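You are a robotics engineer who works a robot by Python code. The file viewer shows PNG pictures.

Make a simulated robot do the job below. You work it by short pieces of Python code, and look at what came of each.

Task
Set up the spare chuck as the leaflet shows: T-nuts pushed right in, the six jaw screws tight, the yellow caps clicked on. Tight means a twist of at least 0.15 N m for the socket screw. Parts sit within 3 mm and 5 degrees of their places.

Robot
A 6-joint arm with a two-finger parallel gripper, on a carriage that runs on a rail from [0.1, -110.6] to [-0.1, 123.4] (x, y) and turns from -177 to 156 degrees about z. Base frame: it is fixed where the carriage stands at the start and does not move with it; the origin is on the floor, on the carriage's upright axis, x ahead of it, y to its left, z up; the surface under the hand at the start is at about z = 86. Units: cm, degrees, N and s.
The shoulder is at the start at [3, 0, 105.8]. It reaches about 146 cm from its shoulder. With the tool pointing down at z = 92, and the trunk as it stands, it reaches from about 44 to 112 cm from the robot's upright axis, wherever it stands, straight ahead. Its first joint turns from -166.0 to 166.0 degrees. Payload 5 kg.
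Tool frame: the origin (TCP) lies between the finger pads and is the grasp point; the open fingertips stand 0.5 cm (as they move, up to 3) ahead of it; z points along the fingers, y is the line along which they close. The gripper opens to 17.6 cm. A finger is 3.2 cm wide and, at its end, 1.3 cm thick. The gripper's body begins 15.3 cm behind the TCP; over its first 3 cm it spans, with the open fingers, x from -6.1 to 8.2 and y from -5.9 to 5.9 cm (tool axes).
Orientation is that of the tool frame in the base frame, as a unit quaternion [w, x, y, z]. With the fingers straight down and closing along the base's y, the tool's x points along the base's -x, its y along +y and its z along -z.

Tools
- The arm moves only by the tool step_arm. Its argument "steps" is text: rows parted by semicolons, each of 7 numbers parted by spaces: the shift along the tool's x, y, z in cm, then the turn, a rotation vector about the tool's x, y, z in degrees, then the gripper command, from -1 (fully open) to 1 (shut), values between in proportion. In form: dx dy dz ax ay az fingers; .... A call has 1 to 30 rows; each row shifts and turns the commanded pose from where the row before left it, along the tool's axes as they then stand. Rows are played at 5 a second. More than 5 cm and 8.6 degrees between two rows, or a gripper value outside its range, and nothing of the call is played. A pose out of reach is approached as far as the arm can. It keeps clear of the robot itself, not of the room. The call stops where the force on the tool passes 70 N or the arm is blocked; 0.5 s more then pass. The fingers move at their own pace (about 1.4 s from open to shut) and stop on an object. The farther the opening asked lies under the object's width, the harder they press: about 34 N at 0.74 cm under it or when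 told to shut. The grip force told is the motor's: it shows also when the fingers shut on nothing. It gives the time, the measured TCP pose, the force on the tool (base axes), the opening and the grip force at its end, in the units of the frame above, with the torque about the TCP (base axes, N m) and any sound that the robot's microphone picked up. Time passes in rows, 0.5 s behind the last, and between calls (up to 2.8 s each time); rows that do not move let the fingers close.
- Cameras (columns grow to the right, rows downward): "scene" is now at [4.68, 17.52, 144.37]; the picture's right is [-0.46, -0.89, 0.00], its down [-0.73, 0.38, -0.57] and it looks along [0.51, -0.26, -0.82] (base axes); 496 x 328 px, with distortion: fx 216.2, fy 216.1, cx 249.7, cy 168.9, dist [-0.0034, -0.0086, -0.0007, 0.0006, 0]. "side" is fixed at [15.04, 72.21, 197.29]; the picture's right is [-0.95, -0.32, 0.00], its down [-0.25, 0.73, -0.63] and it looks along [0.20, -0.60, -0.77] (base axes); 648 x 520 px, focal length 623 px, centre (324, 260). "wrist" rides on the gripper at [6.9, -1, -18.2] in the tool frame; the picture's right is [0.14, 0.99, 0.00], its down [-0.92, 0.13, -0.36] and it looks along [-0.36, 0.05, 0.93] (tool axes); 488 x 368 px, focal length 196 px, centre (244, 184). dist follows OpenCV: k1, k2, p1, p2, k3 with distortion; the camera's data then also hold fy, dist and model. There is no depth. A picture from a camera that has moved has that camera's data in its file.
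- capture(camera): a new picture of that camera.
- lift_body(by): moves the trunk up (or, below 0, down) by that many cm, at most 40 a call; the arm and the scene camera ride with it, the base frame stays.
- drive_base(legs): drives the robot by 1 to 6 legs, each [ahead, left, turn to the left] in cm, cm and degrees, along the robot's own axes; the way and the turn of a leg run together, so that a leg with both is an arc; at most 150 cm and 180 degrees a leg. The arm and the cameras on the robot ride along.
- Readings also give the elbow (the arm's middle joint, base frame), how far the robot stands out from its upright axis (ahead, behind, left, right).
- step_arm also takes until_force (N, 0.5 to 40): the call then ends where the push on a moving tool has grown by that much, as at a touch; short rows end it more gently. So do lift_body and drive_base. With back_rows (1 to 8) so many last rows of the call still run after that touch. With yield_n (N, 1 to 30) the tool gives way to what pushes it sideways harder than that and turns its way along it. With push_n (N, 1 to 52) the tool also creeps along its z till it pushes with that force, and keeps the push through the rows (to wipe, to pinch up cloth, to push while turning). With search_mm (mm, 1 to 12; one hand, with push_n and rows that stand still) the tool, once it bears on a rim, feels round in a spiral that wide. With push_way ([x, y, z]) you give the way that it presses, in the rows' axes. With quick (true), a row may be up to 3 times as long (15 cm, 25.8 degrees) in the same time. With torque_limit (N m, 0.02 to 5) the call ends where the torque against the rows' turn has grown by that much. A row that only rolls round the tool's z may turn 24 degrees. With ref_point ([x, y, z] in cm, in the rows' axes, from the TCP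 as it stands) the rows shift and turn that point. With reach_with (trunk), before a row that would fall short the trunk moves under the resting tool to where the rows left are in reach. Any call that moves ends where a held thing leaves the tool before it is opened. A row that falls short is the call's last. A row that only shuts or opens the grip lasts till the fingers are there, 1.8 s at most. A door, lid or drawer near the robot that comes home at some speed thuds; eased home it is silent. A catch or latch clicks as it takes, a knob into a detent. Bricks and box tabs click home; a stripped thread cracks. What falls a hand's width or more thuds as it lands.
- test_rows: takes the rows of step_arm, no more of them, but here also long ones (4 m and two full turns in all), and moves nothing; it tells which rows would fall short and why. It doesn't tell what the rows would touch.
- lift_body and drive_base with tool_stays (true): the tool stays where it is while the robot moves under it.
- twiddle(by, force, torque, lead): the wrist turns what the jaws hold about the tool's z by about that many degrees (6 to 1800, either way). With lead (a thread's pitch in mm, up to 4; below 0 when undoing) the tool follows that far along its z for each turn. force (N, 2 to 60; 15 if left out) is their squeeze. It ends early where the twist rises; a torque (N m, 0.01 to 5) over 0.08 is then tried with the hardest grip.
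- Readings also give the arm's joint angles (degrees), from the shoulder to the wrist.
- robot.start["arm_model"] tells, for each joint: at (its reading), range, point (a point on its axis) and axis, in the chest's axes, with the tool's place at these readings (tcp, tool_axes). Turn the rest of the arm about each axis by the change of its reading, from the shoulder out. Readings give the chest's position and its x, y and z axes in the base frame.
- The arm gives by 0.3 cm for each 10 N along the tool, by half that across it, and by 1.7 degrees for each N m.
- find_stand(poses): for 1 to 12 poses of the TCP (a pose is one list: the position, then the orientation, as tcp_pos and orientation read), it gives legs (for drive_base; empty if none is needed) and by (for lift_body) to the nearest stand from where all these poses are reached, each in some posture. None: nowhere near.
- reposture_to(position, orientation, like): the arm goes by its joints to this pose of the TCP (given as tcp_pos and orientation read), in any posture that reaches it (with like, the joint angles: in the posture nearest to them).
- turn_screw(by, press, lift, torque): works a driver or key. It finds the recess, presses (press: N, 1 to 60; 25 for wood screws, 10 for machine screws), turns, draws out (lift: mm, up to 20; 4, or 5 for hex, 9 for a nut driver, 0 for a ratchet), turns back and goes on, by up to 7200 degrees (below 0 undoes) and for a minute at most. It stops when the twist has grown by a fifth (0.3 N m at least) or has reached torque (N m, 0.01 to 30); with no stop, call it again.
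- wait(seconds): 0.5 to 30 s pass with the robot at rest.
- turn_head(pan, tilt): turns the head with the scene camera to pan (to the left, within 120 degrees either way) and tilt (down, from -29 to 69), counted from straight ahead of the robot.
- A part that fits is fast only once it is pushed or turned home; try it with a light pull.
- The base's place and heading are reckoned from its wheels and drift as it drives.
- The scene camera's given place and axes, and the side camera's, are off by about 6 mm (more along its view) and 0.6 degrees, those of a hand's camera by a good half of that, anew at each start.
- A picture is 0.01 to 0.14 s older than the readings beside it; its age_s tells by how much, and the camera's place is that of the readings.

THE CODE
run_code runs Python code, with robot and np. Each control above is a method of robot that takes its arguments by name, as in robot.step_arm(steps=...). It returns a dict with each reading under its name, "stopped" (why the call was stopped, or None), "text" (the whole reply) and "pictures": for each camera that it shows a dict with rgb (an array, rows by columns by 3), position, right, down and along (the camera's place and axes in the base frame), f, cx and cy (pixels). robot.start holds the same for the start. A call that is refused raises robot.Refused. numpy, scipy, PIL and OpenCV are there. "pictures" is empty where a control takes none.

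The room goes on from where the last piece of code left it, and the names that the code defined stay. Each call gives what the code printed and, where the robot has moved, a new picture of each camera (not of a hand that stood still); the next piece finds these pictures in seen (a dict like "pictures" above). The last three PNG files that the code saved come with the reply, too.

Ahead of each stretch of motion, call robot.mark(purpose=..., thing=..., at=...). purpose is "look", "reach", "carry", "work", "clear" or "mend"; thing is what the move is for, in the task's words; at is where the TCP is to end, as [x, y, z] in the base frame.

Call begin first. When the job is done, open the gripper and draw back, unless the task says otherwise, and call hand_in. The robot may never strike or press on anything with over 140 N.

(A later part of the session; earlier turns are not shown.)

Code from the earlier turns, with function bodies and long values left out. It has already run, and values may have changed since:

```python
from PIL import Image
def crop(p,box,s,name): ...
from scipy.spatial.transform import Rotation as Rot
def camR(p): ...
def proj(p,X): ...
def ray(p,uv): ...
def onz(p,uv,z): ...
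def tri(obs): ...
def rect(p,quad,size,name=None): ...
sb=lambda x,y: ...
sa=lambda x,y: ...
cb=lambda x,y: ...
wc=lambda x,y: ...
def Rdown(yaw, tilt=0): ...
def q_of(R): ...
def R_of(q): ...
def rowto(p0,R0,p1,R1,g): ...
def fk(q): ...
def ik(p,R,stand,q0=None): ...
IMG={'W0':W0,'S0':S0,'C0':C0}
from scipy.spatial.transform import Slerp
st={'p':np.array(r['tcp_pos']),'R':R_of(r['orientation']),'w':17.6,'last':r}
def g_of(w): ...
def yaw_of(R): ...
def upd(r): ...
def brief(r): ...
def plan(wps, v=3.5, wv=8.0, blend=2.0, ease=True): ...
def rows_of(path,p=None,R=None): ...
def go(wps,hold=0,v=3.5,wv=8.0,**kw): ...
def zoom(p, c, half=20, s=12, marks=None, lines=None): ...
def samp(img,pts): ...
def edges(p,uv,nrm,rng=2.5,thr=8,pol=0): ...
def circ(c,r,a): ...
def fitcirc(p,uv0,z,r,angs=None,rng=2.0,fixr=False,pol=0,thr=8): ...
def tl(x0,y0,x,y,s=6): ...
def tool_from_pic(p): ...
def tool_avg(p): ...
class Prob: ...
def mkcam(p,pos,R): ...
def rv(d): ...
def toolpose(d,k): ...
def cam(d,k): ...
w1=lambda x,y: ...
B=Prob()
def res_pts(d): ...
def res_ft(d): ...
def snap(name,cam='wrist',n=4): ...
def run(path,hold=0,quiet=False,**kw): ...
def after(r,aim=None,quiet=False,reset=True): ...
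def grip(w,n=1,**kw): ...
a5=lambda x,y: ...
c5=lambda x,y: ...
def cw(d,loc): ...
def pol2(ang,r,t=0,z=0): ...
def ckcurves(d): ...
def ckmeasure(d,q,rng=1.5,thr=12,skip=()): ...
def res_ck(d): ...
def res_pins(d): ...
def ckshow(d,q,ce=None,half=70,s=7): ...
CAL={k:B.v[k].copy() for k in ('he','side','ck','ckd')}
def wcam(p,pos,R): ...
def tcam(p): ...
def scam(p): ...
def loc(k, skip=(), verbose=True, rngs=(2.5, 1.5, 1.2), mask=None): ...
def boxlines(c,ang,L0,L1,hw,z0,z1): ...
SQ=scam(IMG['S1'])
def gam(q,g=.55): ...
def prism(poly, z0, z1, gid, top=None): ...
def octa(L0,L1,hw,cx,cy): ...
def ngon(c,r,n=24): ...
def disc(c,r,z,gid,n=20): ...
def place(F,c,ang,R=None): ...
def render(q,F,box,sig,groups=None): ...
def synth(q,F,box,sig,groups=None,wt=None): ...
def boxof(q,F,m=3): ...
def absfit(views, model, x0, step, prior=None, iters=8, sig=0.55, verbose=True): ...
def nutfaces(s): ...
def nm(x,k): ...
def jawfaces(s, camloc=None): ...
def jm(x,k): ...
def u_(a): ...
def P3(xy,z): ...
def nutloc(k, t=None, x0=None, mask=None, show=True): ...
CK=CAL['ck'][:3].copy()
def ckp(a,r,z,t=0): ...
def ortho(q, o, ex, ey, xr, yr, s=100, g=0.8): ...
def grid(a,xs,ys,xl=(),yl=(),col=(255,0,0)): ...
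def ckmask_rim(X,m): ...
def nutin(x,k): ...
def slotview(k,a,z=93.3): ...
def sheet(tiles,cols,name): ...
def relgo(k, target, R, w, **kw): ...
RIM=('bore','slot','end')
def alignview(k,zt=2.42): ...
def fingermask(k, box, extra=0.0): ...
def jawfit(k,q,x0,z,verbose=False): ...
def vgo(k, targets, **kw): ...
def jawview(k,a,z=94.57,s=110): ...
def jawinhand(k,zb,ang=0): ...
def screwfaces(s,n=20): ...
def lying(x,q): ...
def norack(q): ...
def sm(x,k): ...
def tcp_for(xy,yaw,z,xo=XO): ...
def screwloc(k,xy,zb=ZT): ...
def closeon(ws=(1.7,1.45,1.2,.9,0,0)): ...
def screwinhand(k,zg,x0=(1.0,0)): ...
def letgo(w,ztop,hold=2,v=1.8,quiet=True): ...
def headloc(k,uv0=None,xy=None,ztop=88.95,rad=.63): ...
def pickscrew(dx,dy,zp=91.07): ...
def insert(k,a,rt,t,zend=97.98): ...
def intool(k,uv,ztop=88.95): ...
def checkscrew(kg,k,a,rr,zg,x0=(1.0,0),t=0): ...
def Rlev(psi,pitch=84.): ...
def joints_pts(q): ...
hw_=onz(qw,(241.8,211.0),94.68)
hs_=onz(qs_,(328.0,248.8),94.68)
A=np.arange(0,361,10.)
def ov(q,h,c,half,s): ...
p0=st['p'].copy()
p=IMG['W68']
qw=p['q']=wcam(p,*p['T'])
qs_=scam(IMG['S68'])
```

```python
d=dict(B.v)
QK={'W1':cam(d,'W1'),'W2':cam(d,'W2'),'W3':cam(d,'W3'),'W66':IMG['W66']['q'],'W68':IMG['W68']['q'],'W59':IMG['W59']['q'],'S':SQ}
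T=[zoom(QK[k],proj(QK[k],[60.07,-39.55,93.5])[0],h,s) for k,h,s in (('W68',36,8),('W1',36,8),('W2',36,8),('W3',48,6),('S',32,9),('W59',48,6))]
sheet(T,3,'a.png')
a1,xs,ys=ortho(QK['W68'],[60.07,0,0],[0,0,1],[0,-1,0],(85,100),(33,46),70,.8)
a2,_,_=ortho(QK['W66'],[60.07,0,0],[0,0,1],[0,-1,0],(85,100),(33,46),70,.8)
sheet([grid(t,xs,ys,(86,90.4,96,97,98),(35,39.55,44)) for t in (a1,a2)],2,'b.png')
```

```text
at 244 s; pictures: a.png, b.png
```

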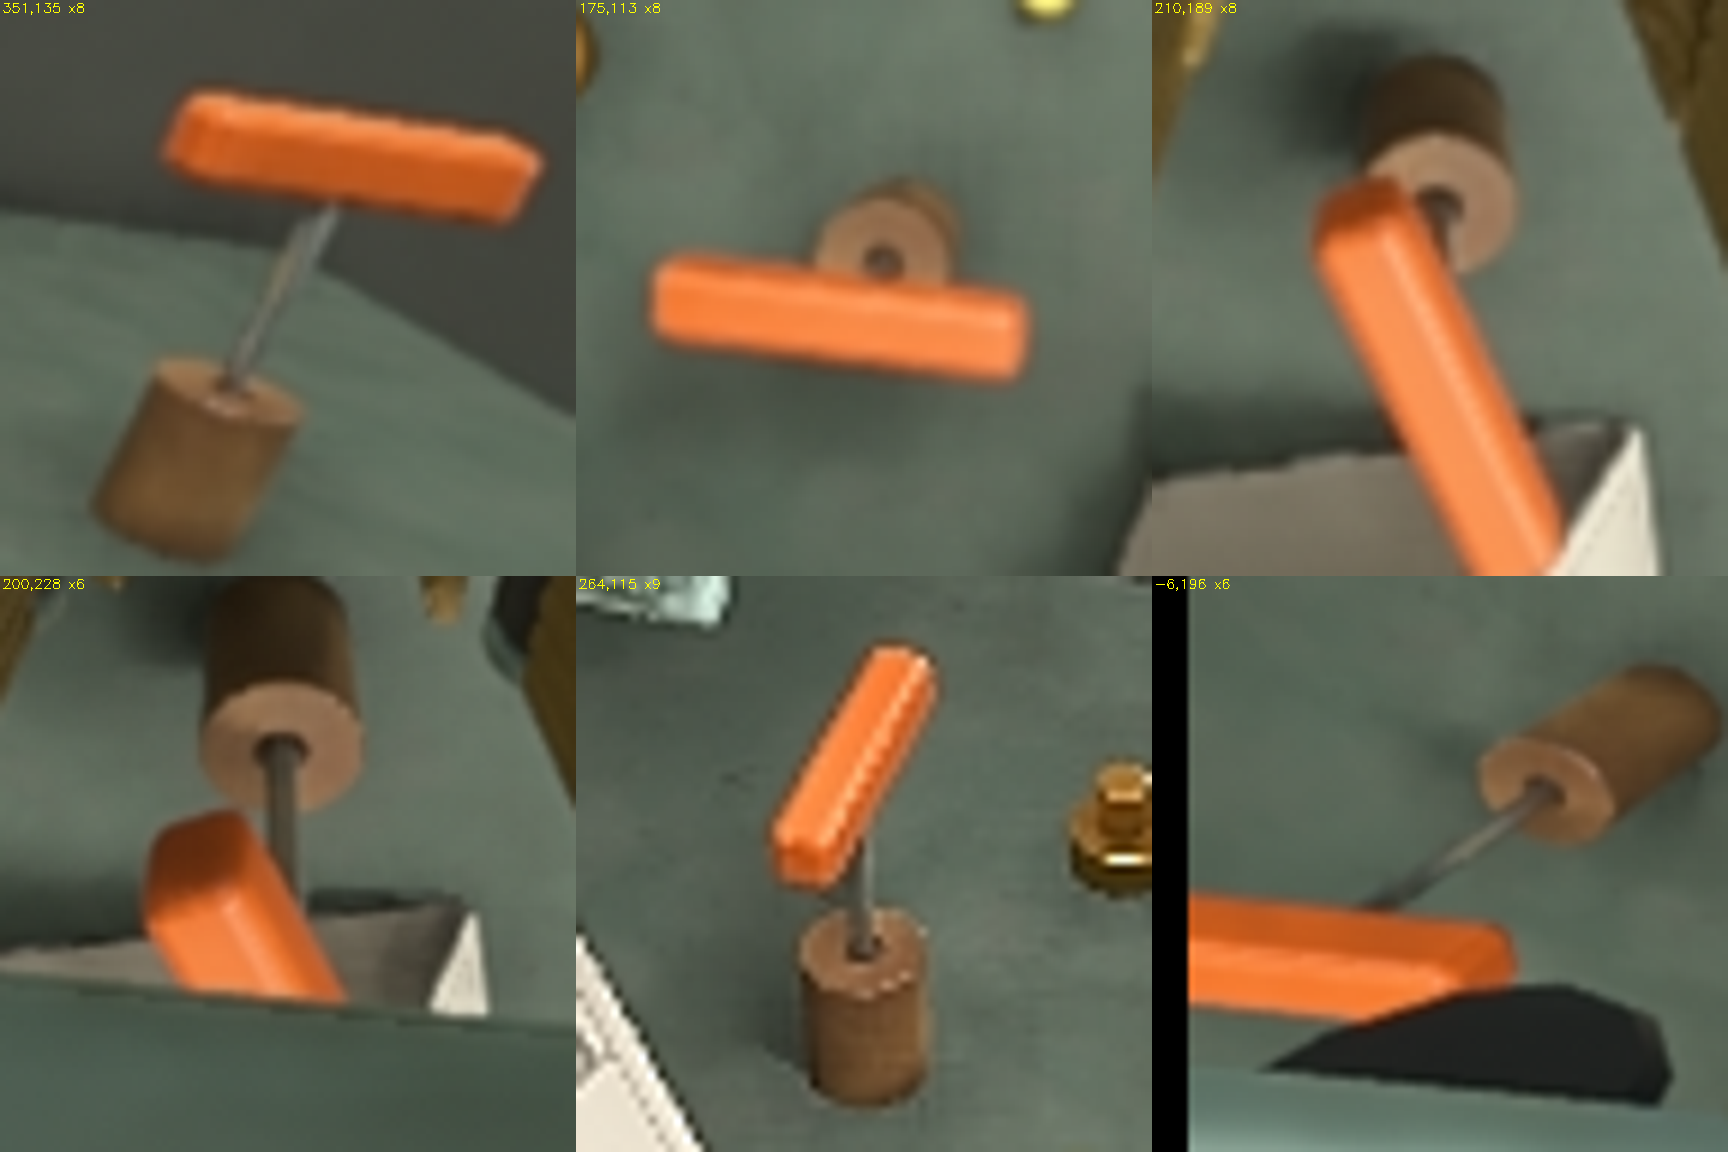

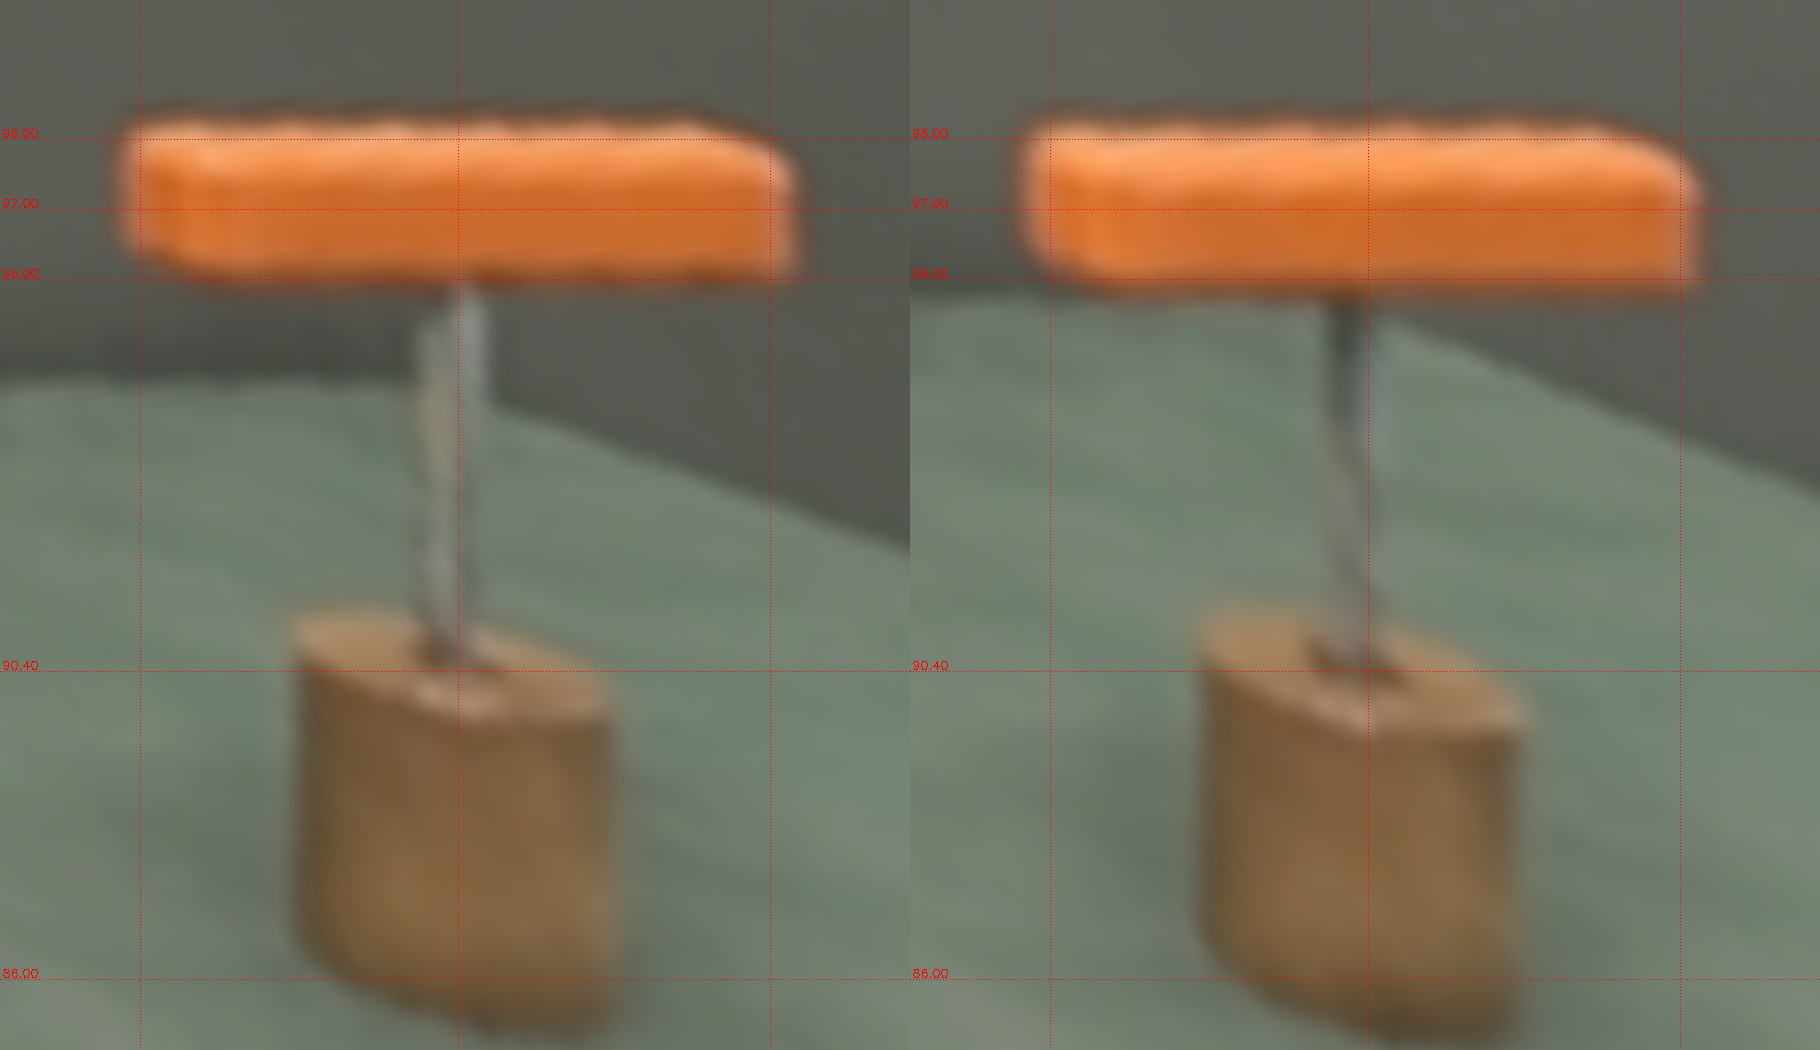

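```python
KEY=np.array([60.05,-39.5,97.05])
robot.mark(purpose='clear',thing='jaw screw',at=[37.5,-9.6,101])
p0=st['p'].copy(); r=run([(p0,st['R'],2.3)]*2,quiet=True)
r=go([(p0+[-1.2,0,.8],None,2.3,.8),(p0+[-2,0,5],None,2.6,2.5)],quiet=True)
snap('W69',n=6); snap('S69','side',n=6)
robot.mark(purpose='reach',thing='hex key',at=[60.05,-39.5,98.4])
sl=Slerp([0,1],Rot.concatenate([st['R'],Rdown(90)]))
WP=[((40,-13,107),sl(.2),3.0),((55,-34,108),sl(.9),3.4),(P3(KEY,105.5),Rdown(90),3.4),(P3(KEY,102.2),None,3.4,1.6)]
path=plan(WP,wv=7); tt=robot.test_rows(steps='; '.join(rows_of(path)))['text']; print(len(path),tt)
if 'every row' in tt:
    r=run(path)
    snap('W70',n=6); snap('S70','side',n=6); p=IMG['W70']; p['T']=tool_avg(p); p['q']=wcam(p,*p['T'])
    a1,xs,ys=ortho(tcam(p),[0,0,p['T'][0][2]-97.8],[1,0,0],[0,1,0],(-6,6),(-2.5,2.5),70,.9)
    sheet([zoom(gam(IMG['W69'],.7),(240,222),30,12),grid(a1,xs,ys,(-4.5,0,4.5),(-.9,0,.9)),zoom(IMG['S70'],(302,242),34,12)],3,'a.png')
```

```text
22 every row is in reach
t 251.3 p [60.08, -39.51, 102.42] yaw 90.00 z [-0.004, -0.007, -1.0] F [0.4, -1.0, -0.5] M [-0.01, 0.0, 0.01] w 3.29 gf 0.1 stop None
   | joints allow a turn about the tool's z of: [240.0, -100.0]
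   aim [ 60.05 -39.5  102.2 ] err [ 0.03 -0.01  0.22] [ 0.07 -0.01  0.17] [-0.41  0.24  0.  ] [-0.35  0.2  -0.05]
at 251 s; pictures: scene, wrist, side, a.png
```

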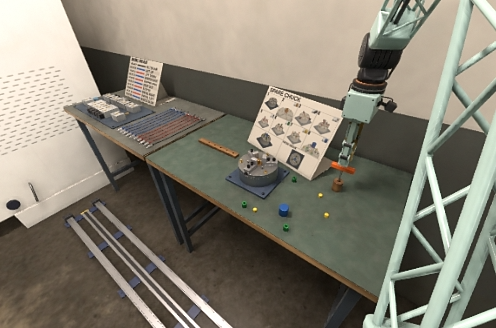

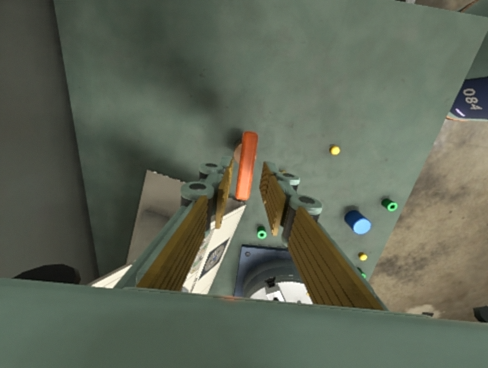

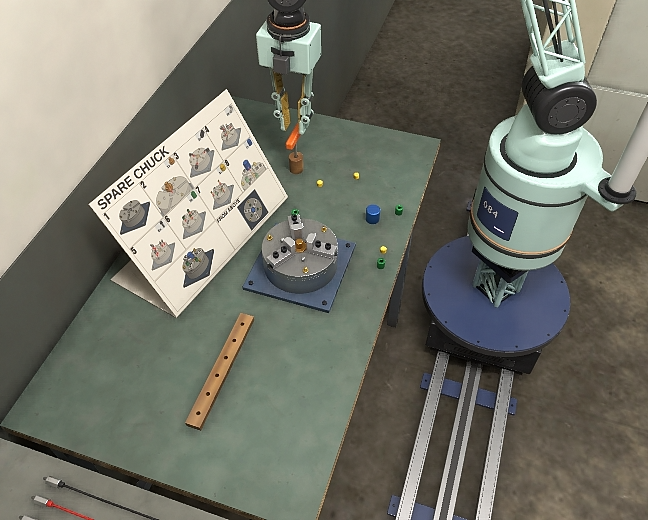

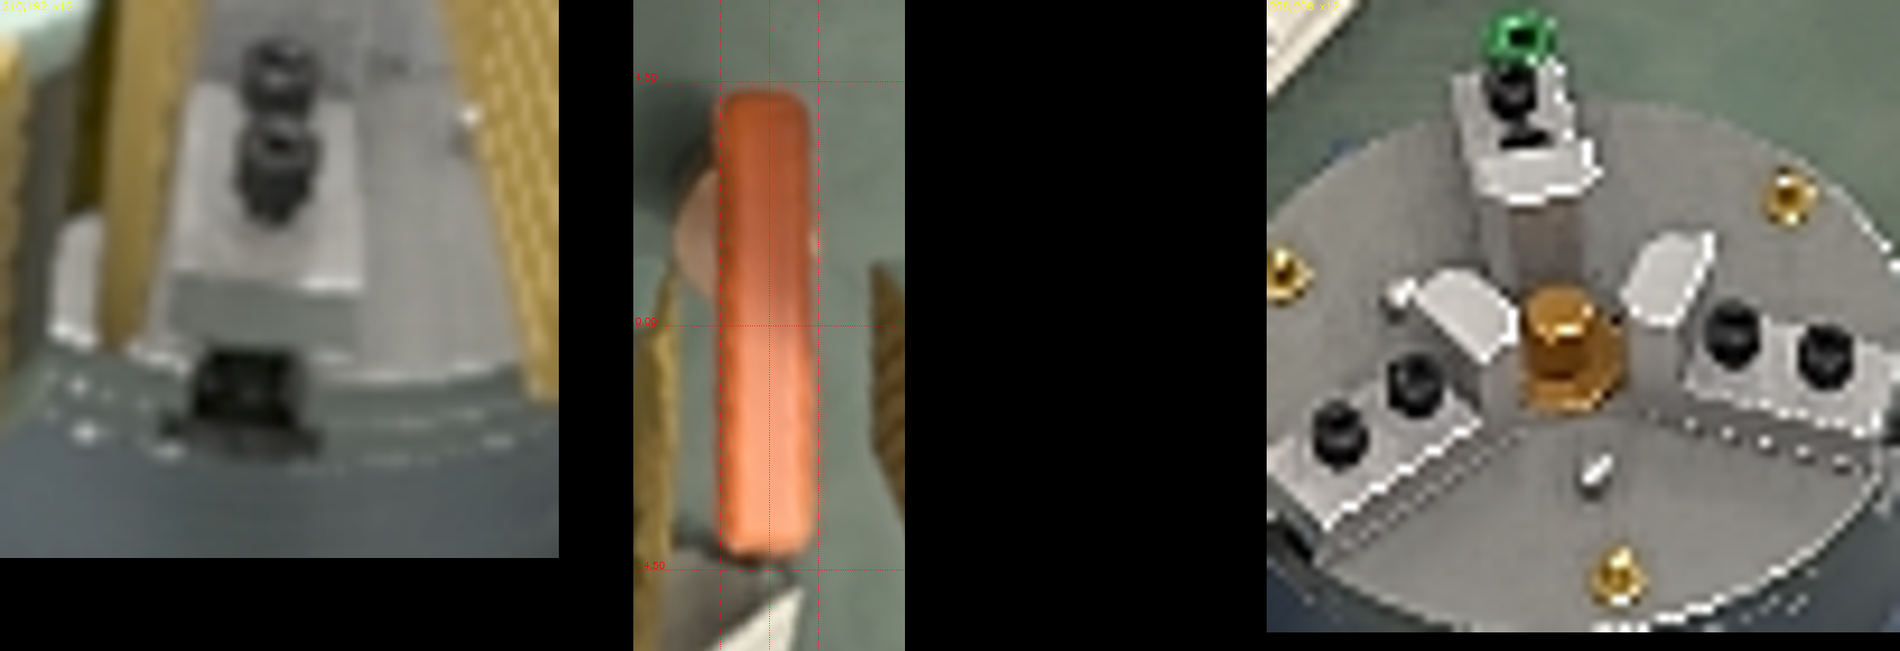

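```python
st['R']=rv([-.33,.15,0])*Rdown(90); st['p']=st['mp'].copy()
p0=st['p']+Rdown(90).apply([.04,-.08,0])+[-.02,-.03,0]
r=go([(P3(p0,98.4),Rdown(90),2.8)],v=1.2)
snap('W71',n=6); p=IMG['W71']; p['T']=tool_avg(p)
def handleview(k,zt):
    a1,xs,ys=ortho(tcam(IMG[k]),[0,0,zt],[1,0,0],[0,1,0],(-6,6),(-2.5,2.5),70,.9); return grid(a1,xs,ys,(-4.3,0,4.3),(-.85,0,.85))
r=closeon((2.2,1.9,1.6,1.0,0,0)); KG=(st['mp'].copy(),st['mR'])
snap('W72',n=6)
robot.mark(purpose='carry',thing='hex key',at=[50.2,-13.2,109])
r=go([(P3(p0,104),None,None,1.4),(P3(p0,107.5),None,None,2)])
snap('W73',n=6); snap('S73','side',n=8); snap('C73','scene',n=8)
sheet([handleview('W71',.65),handleview('W72',.65),handleview('W73',.65),zoom(IMG['S73'],(295,125),35,12)],4,'a.png')
```

```text
t 252.9 p [60.14, -39.56, 98.44] yaw 89.84 z [0.004, -0.001, -1.0] F [0.8, 0.5, -1.3] M [-0.02, 0.02, 0.05] w 2.9 gf 0.0 stop None
   | joints allow a turn about the tool's z of: [240.0, -100.0]
   aim [ 60.16 -39.58  98.4 ] err [-0.02  0.02  0.04] [0.17 0.01 0.05] [-0.08 -0.24 -0.16] [-0.   -0.42 -0.15]
t 254.7 p [60.13, -39.56, 98.44] yaw 89.84 z [0.004, -0.001, -1.0] F [-0.6, 0.7, -0.1] M [0.0, -0.02, 0.0] w 1.8 gf 31.5 stop None
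   | mean force: [0.1, 0.18, 0.05]
   | joints allow a turn about the tool's z of: [240.0, -100.0]
   aim [ 60.16 -39.58  98.4 ] err [-0.03  0.02  0.04] [0.17 0.01 0.05] [-0.08 -0.24 -0.16] [ 0.   -0.45 -0.14]
t 256.8 p [60.29, -39.45, 107.37] yaw 89.84 z [0.004, -0.001, -1.0] F [-0.3, 0.5, -0.4] M [0.03, 0.02, 0.03] w 1.8 gf 31.6 stop None
   | joints allow a turn about the tool's z of: [240.0, -100.0]
   aim [ 60.16 -39.58 107.5 ] err [ 0.13  0.13 -0.13] [-0.01  0.06 -0.15] [-0.08 -0.24 -0.16] [-0.06 -0.26 -0.12]
at 257 s; pictures: scene, wrist, side, a.png
```

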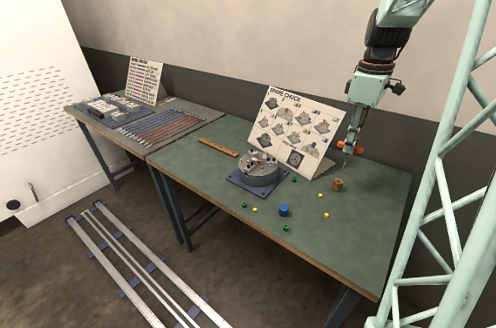

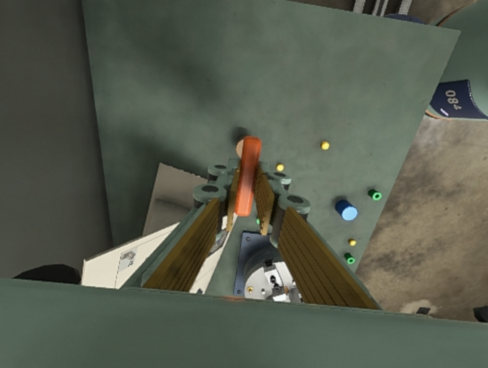

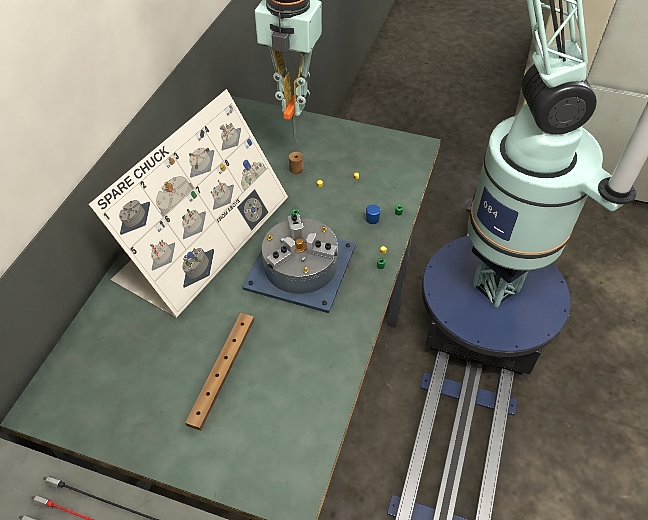

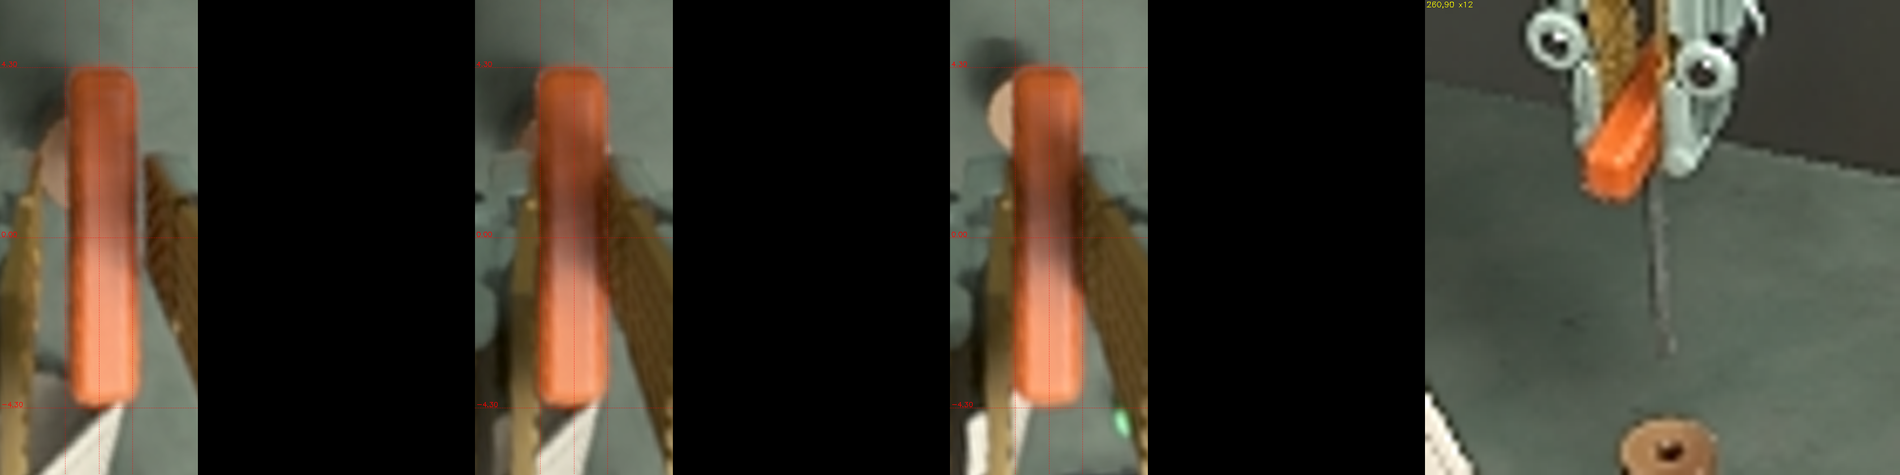

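```python
p=IMG['W73']; pos,R=tool_avg(p); CAL['scene']=B.v['scene'].copy()
def ccam(p):
    R=Rot.from_matrix(camR(p).T); return mkcam(p,p['position']+R.apply(CAL['scene'][:3]),R*rv(CAL['scene'][3:]))
qs_=scam(IMG['S73']); qc=ccam(IMG['C73'])
pts=[pos+R.apply([0,0,z]) for z in (3,11,12,12.5,13)]
def stretch(a): a=a.astype(float); lo,hi=np.percentile(a,1),np.percentile(a,90); return np.clip((a-lo)/(hi-lo)*220,0,255).astype(np.uint8)
T=[stretch(zoom(qs_,proj(qs_,pts[1])[0]-[0,6],18,22)),zoom(qs_,proj(qs_,pts[1])[0]-[0,6],18,22,proj(qs_,pts)),stretch(zoom(qc,proj(qc,pts[1])[0]-[0,6],18,22)),zoom(qc,proj(qc,pts[1])[0]-[0,6],18,22,proj(qc,pts))]
sheet(T,2,'a.png')
HS=[(180,4.23,.03),(180,6.43,.03),(60,4.19,0),(60,6.39,0),(-60,4.2,.02),(-60,6.4,.03)]
T=[]
for k,q in (('W65',wcam(IMG['W65'],*tool_avg(IMG['W65']))),('W63',IMG['W63']['q']),('W68',IMG['W68']['q']),('S70',scam(IMG['S70']))):
    L=[proj(q,circ(ckp(a_,r_,96.0,t_),.62,A)) for a_,r_,t_ in HS]
    T.append(zoom(gam(q,.7),proj(q,P3(CK,96))[0],*{'W65':(100,4),'W63':(100,4),'W68':(50,8),'S70':(40,10)}[k],None,L))
sheet(T,2,'b.png')
```

```text
at 257 s; pictures: a.png, b.png
```

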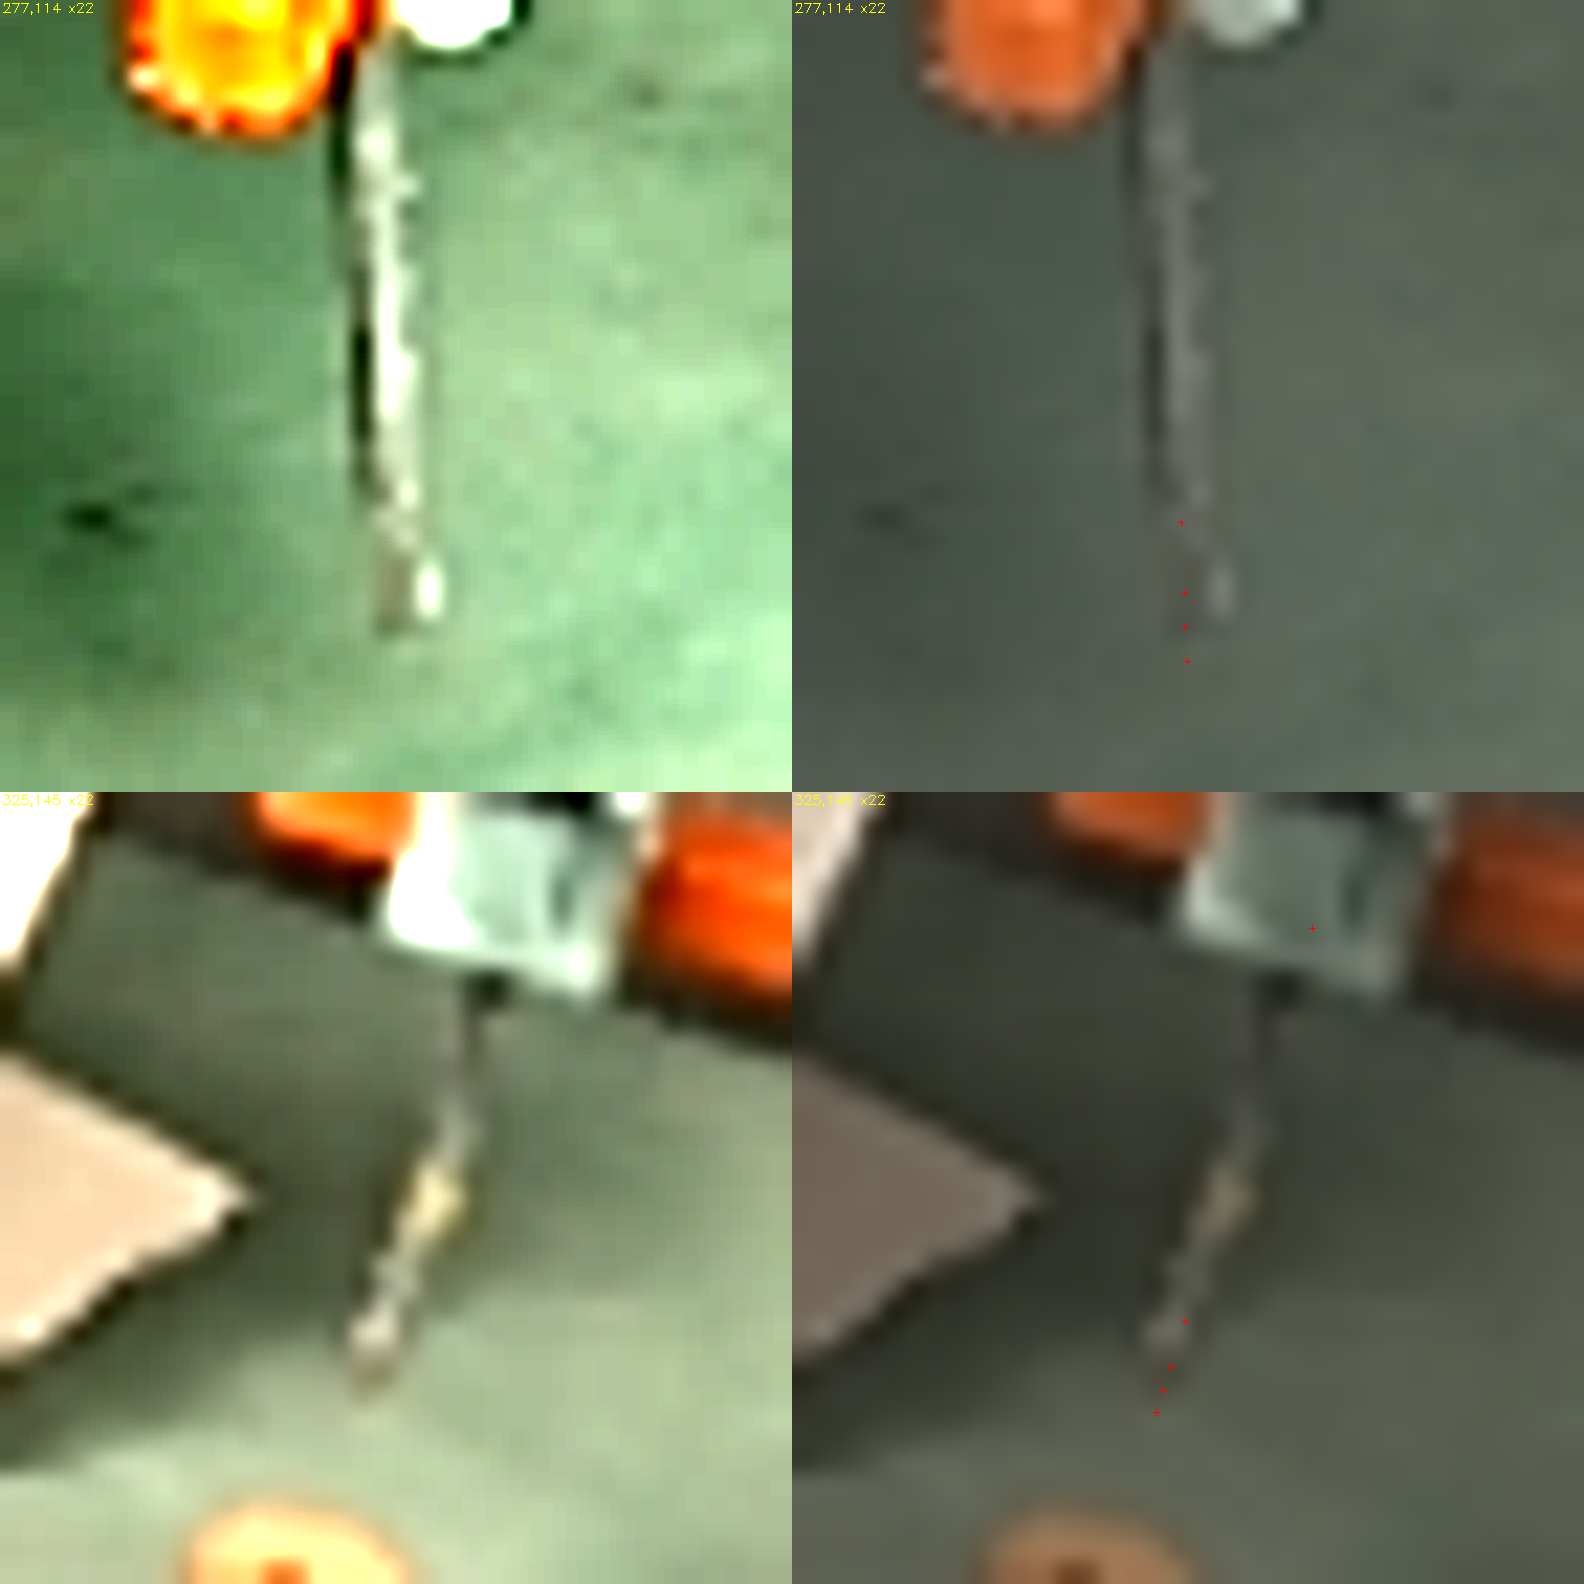

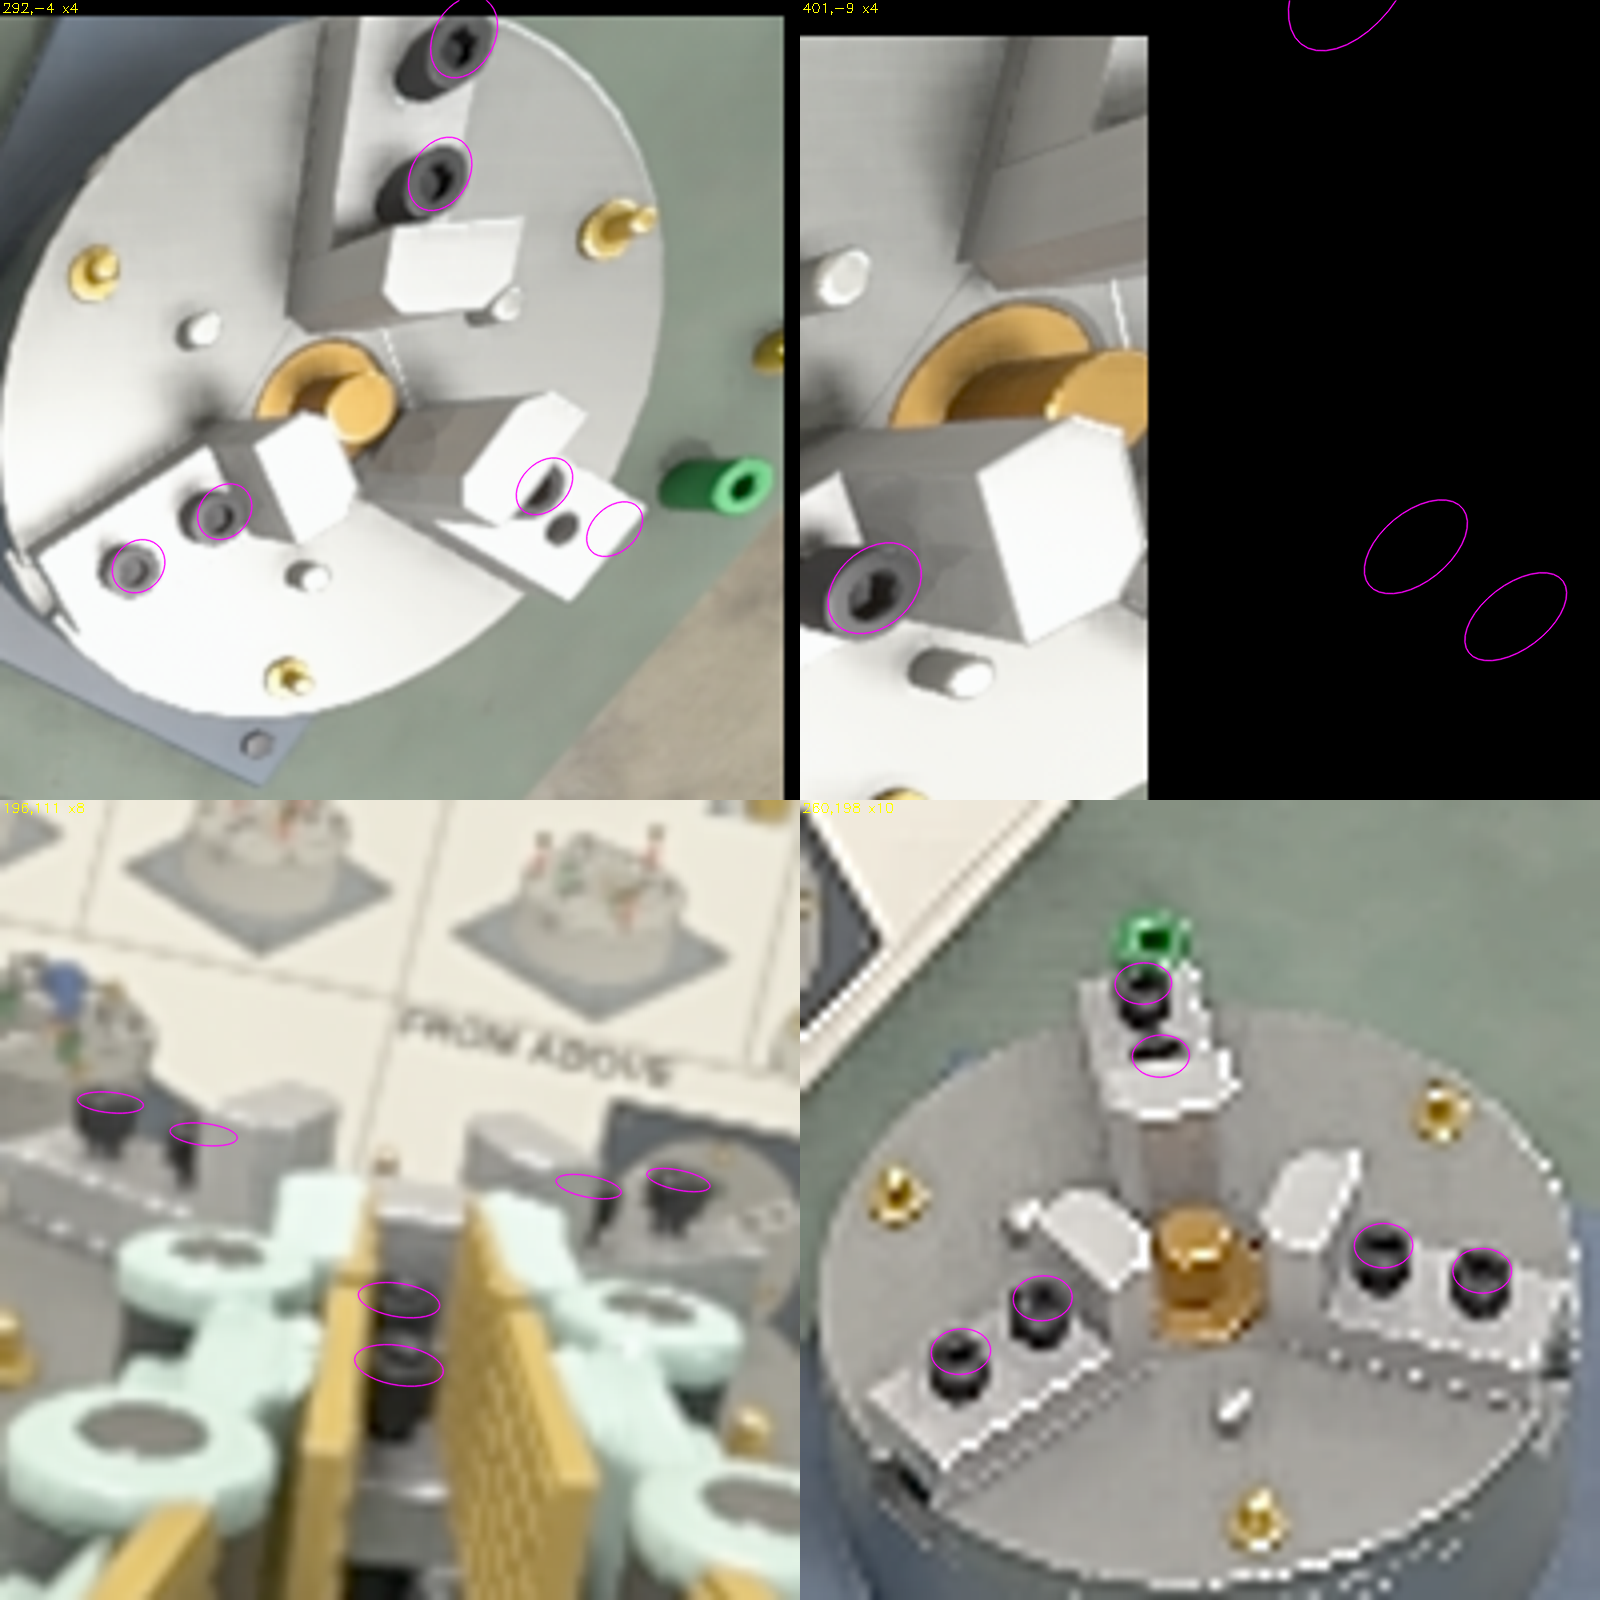

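```python
print(RIM, CAL)
print([k for k in IMG][-12:])
Image.fromarray(IMG['S73']['rgb']).resize((1296,1040),Image.LANCZOS).save('a.png') if 'S73' in IMG else None
Image.fromarray(IMG['W73']['rgb']).resize((976,736),Image.LANCZOS).save('b.png') if 'W73' in IMG else None
Image.fromarray(IMG['C73']['rgb']).resize((992,656),Image.LANCZOS).save('c.png') if 'C73' in IMG else None
```

```text
('bore', 'slot', 'end') {'he': array([-0.152, -0.358,  0.127, -0.249, -0.001,  0.194]), 'side': array([ 0.03 ,  0.205,  1.363, -0.182,  0.056,  0.17 ]), 'ck': array([48.11 , -9.547, 93.215,  0.007]), 'ckd': array([8.256, 0.709, 3.001, 1.673]), 'scene': array([ 0.288, -0.145,  0.174, -0.302, -0.628,  0.504])}
['S67', 'W68', 'S68', 'W69', 'S69', 'W70', 'S70', 'W71', 'W72', 'W73', 'S73', 'C73']
at 257 s; pictures: a.png, b.png, c.png
```

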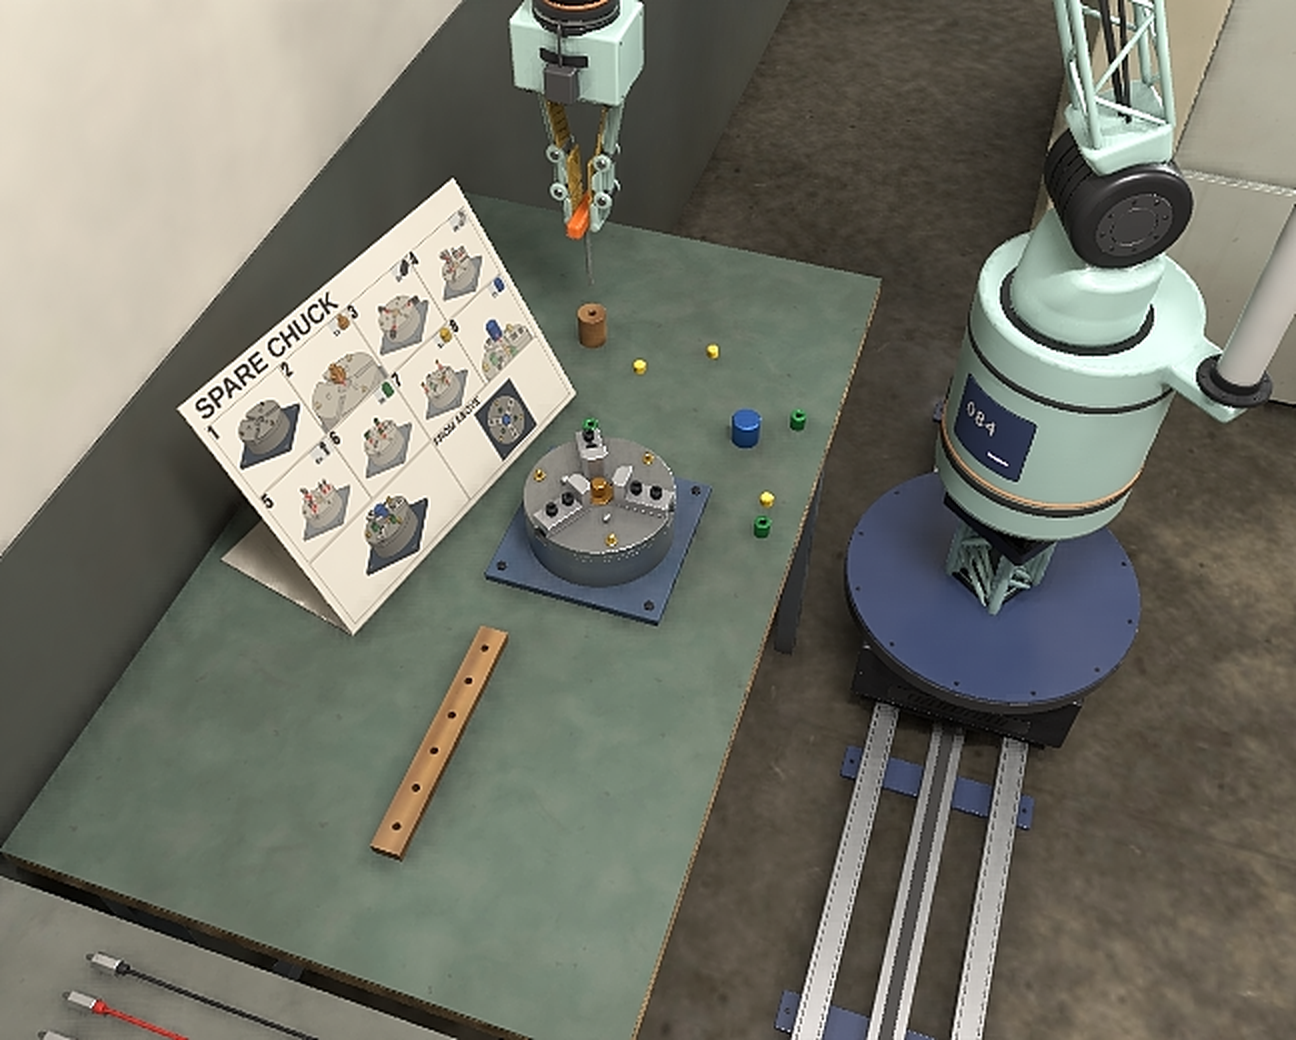

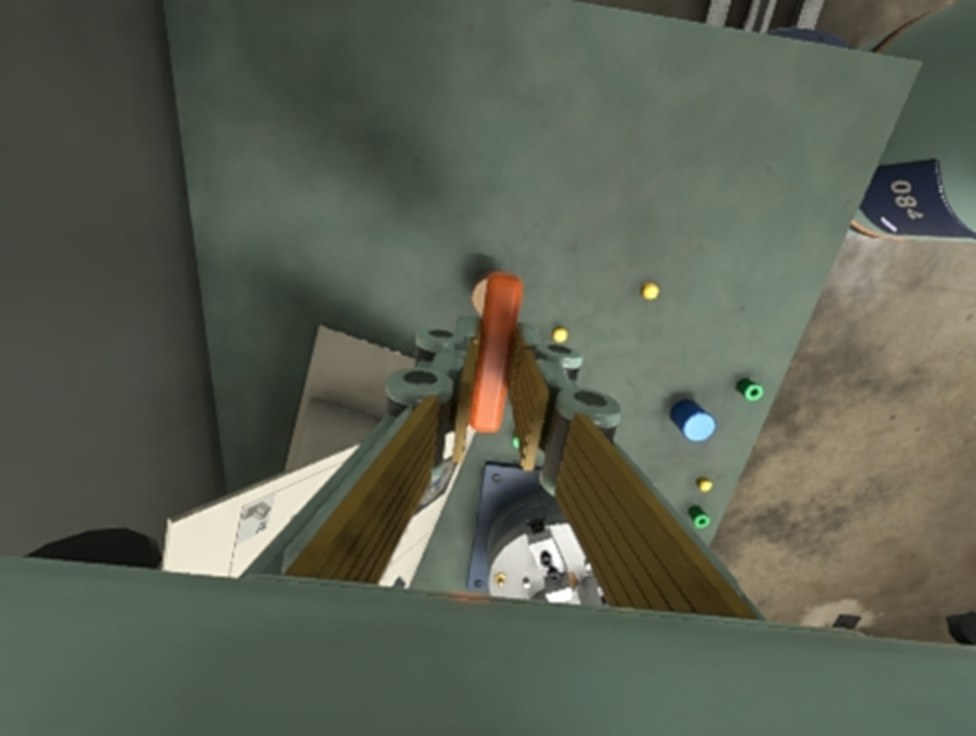

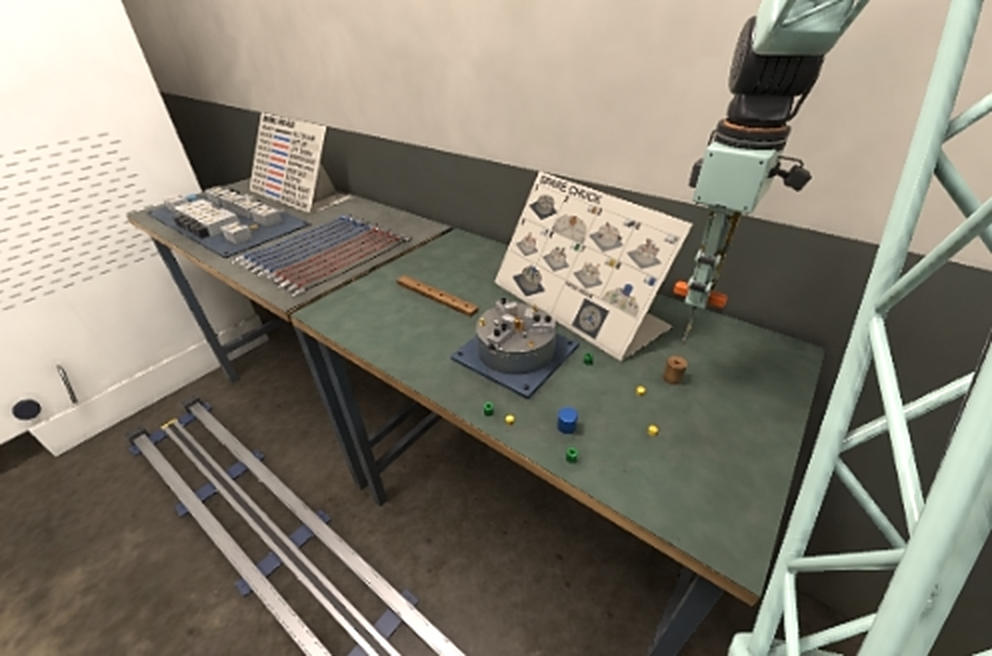

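```python
S=snap('S74','side',12); C=snap('C74','scene',12); W=snap('W74','wrist',4)
ps=[tool_from_pic(robot.capture(camera='wrist')['pictures']['wrist']) for i in range(3)]
print([p[0] for p in ps])
a,Ra=tool_avg(W); print(a,(Ra*Rdown(90).inv()).as_rotvec(degrees=True))
qs=scam(S); qc=ccam(C)
a0=np.array([60.16,-39.58,107.4])
ax=[a0-[0,0,d] for d in (0,4,8,12,12.5)]
t=[zoom(gam(qs,.8),proj(qs,a0-[0,0,9])[0],28,16,proj(qs,ax)), zoom(gam(qc,.8),proj(qc,a0-[0,0,9])[0],28,16,proj(qc,ax)),
   zoom(gam(qs,.8),proj(qs,a0-[0,0,9])[0],28,16), zoom(gam(qc,.8),proj(qc,a0-[0,0,9])[0],28,16)]
sheet(t,2,'a.png')
```

```text
[array([ 60.146, -39.526, 107.349]), array([ 60.146, -39.526, 107.349]), array([ 60.146, -39.526, 107.349])]
[ 60.218 -39.488 107.36 ] [-0.068 -0.25  -0.142]
at 257 s; pictures: a.png
```

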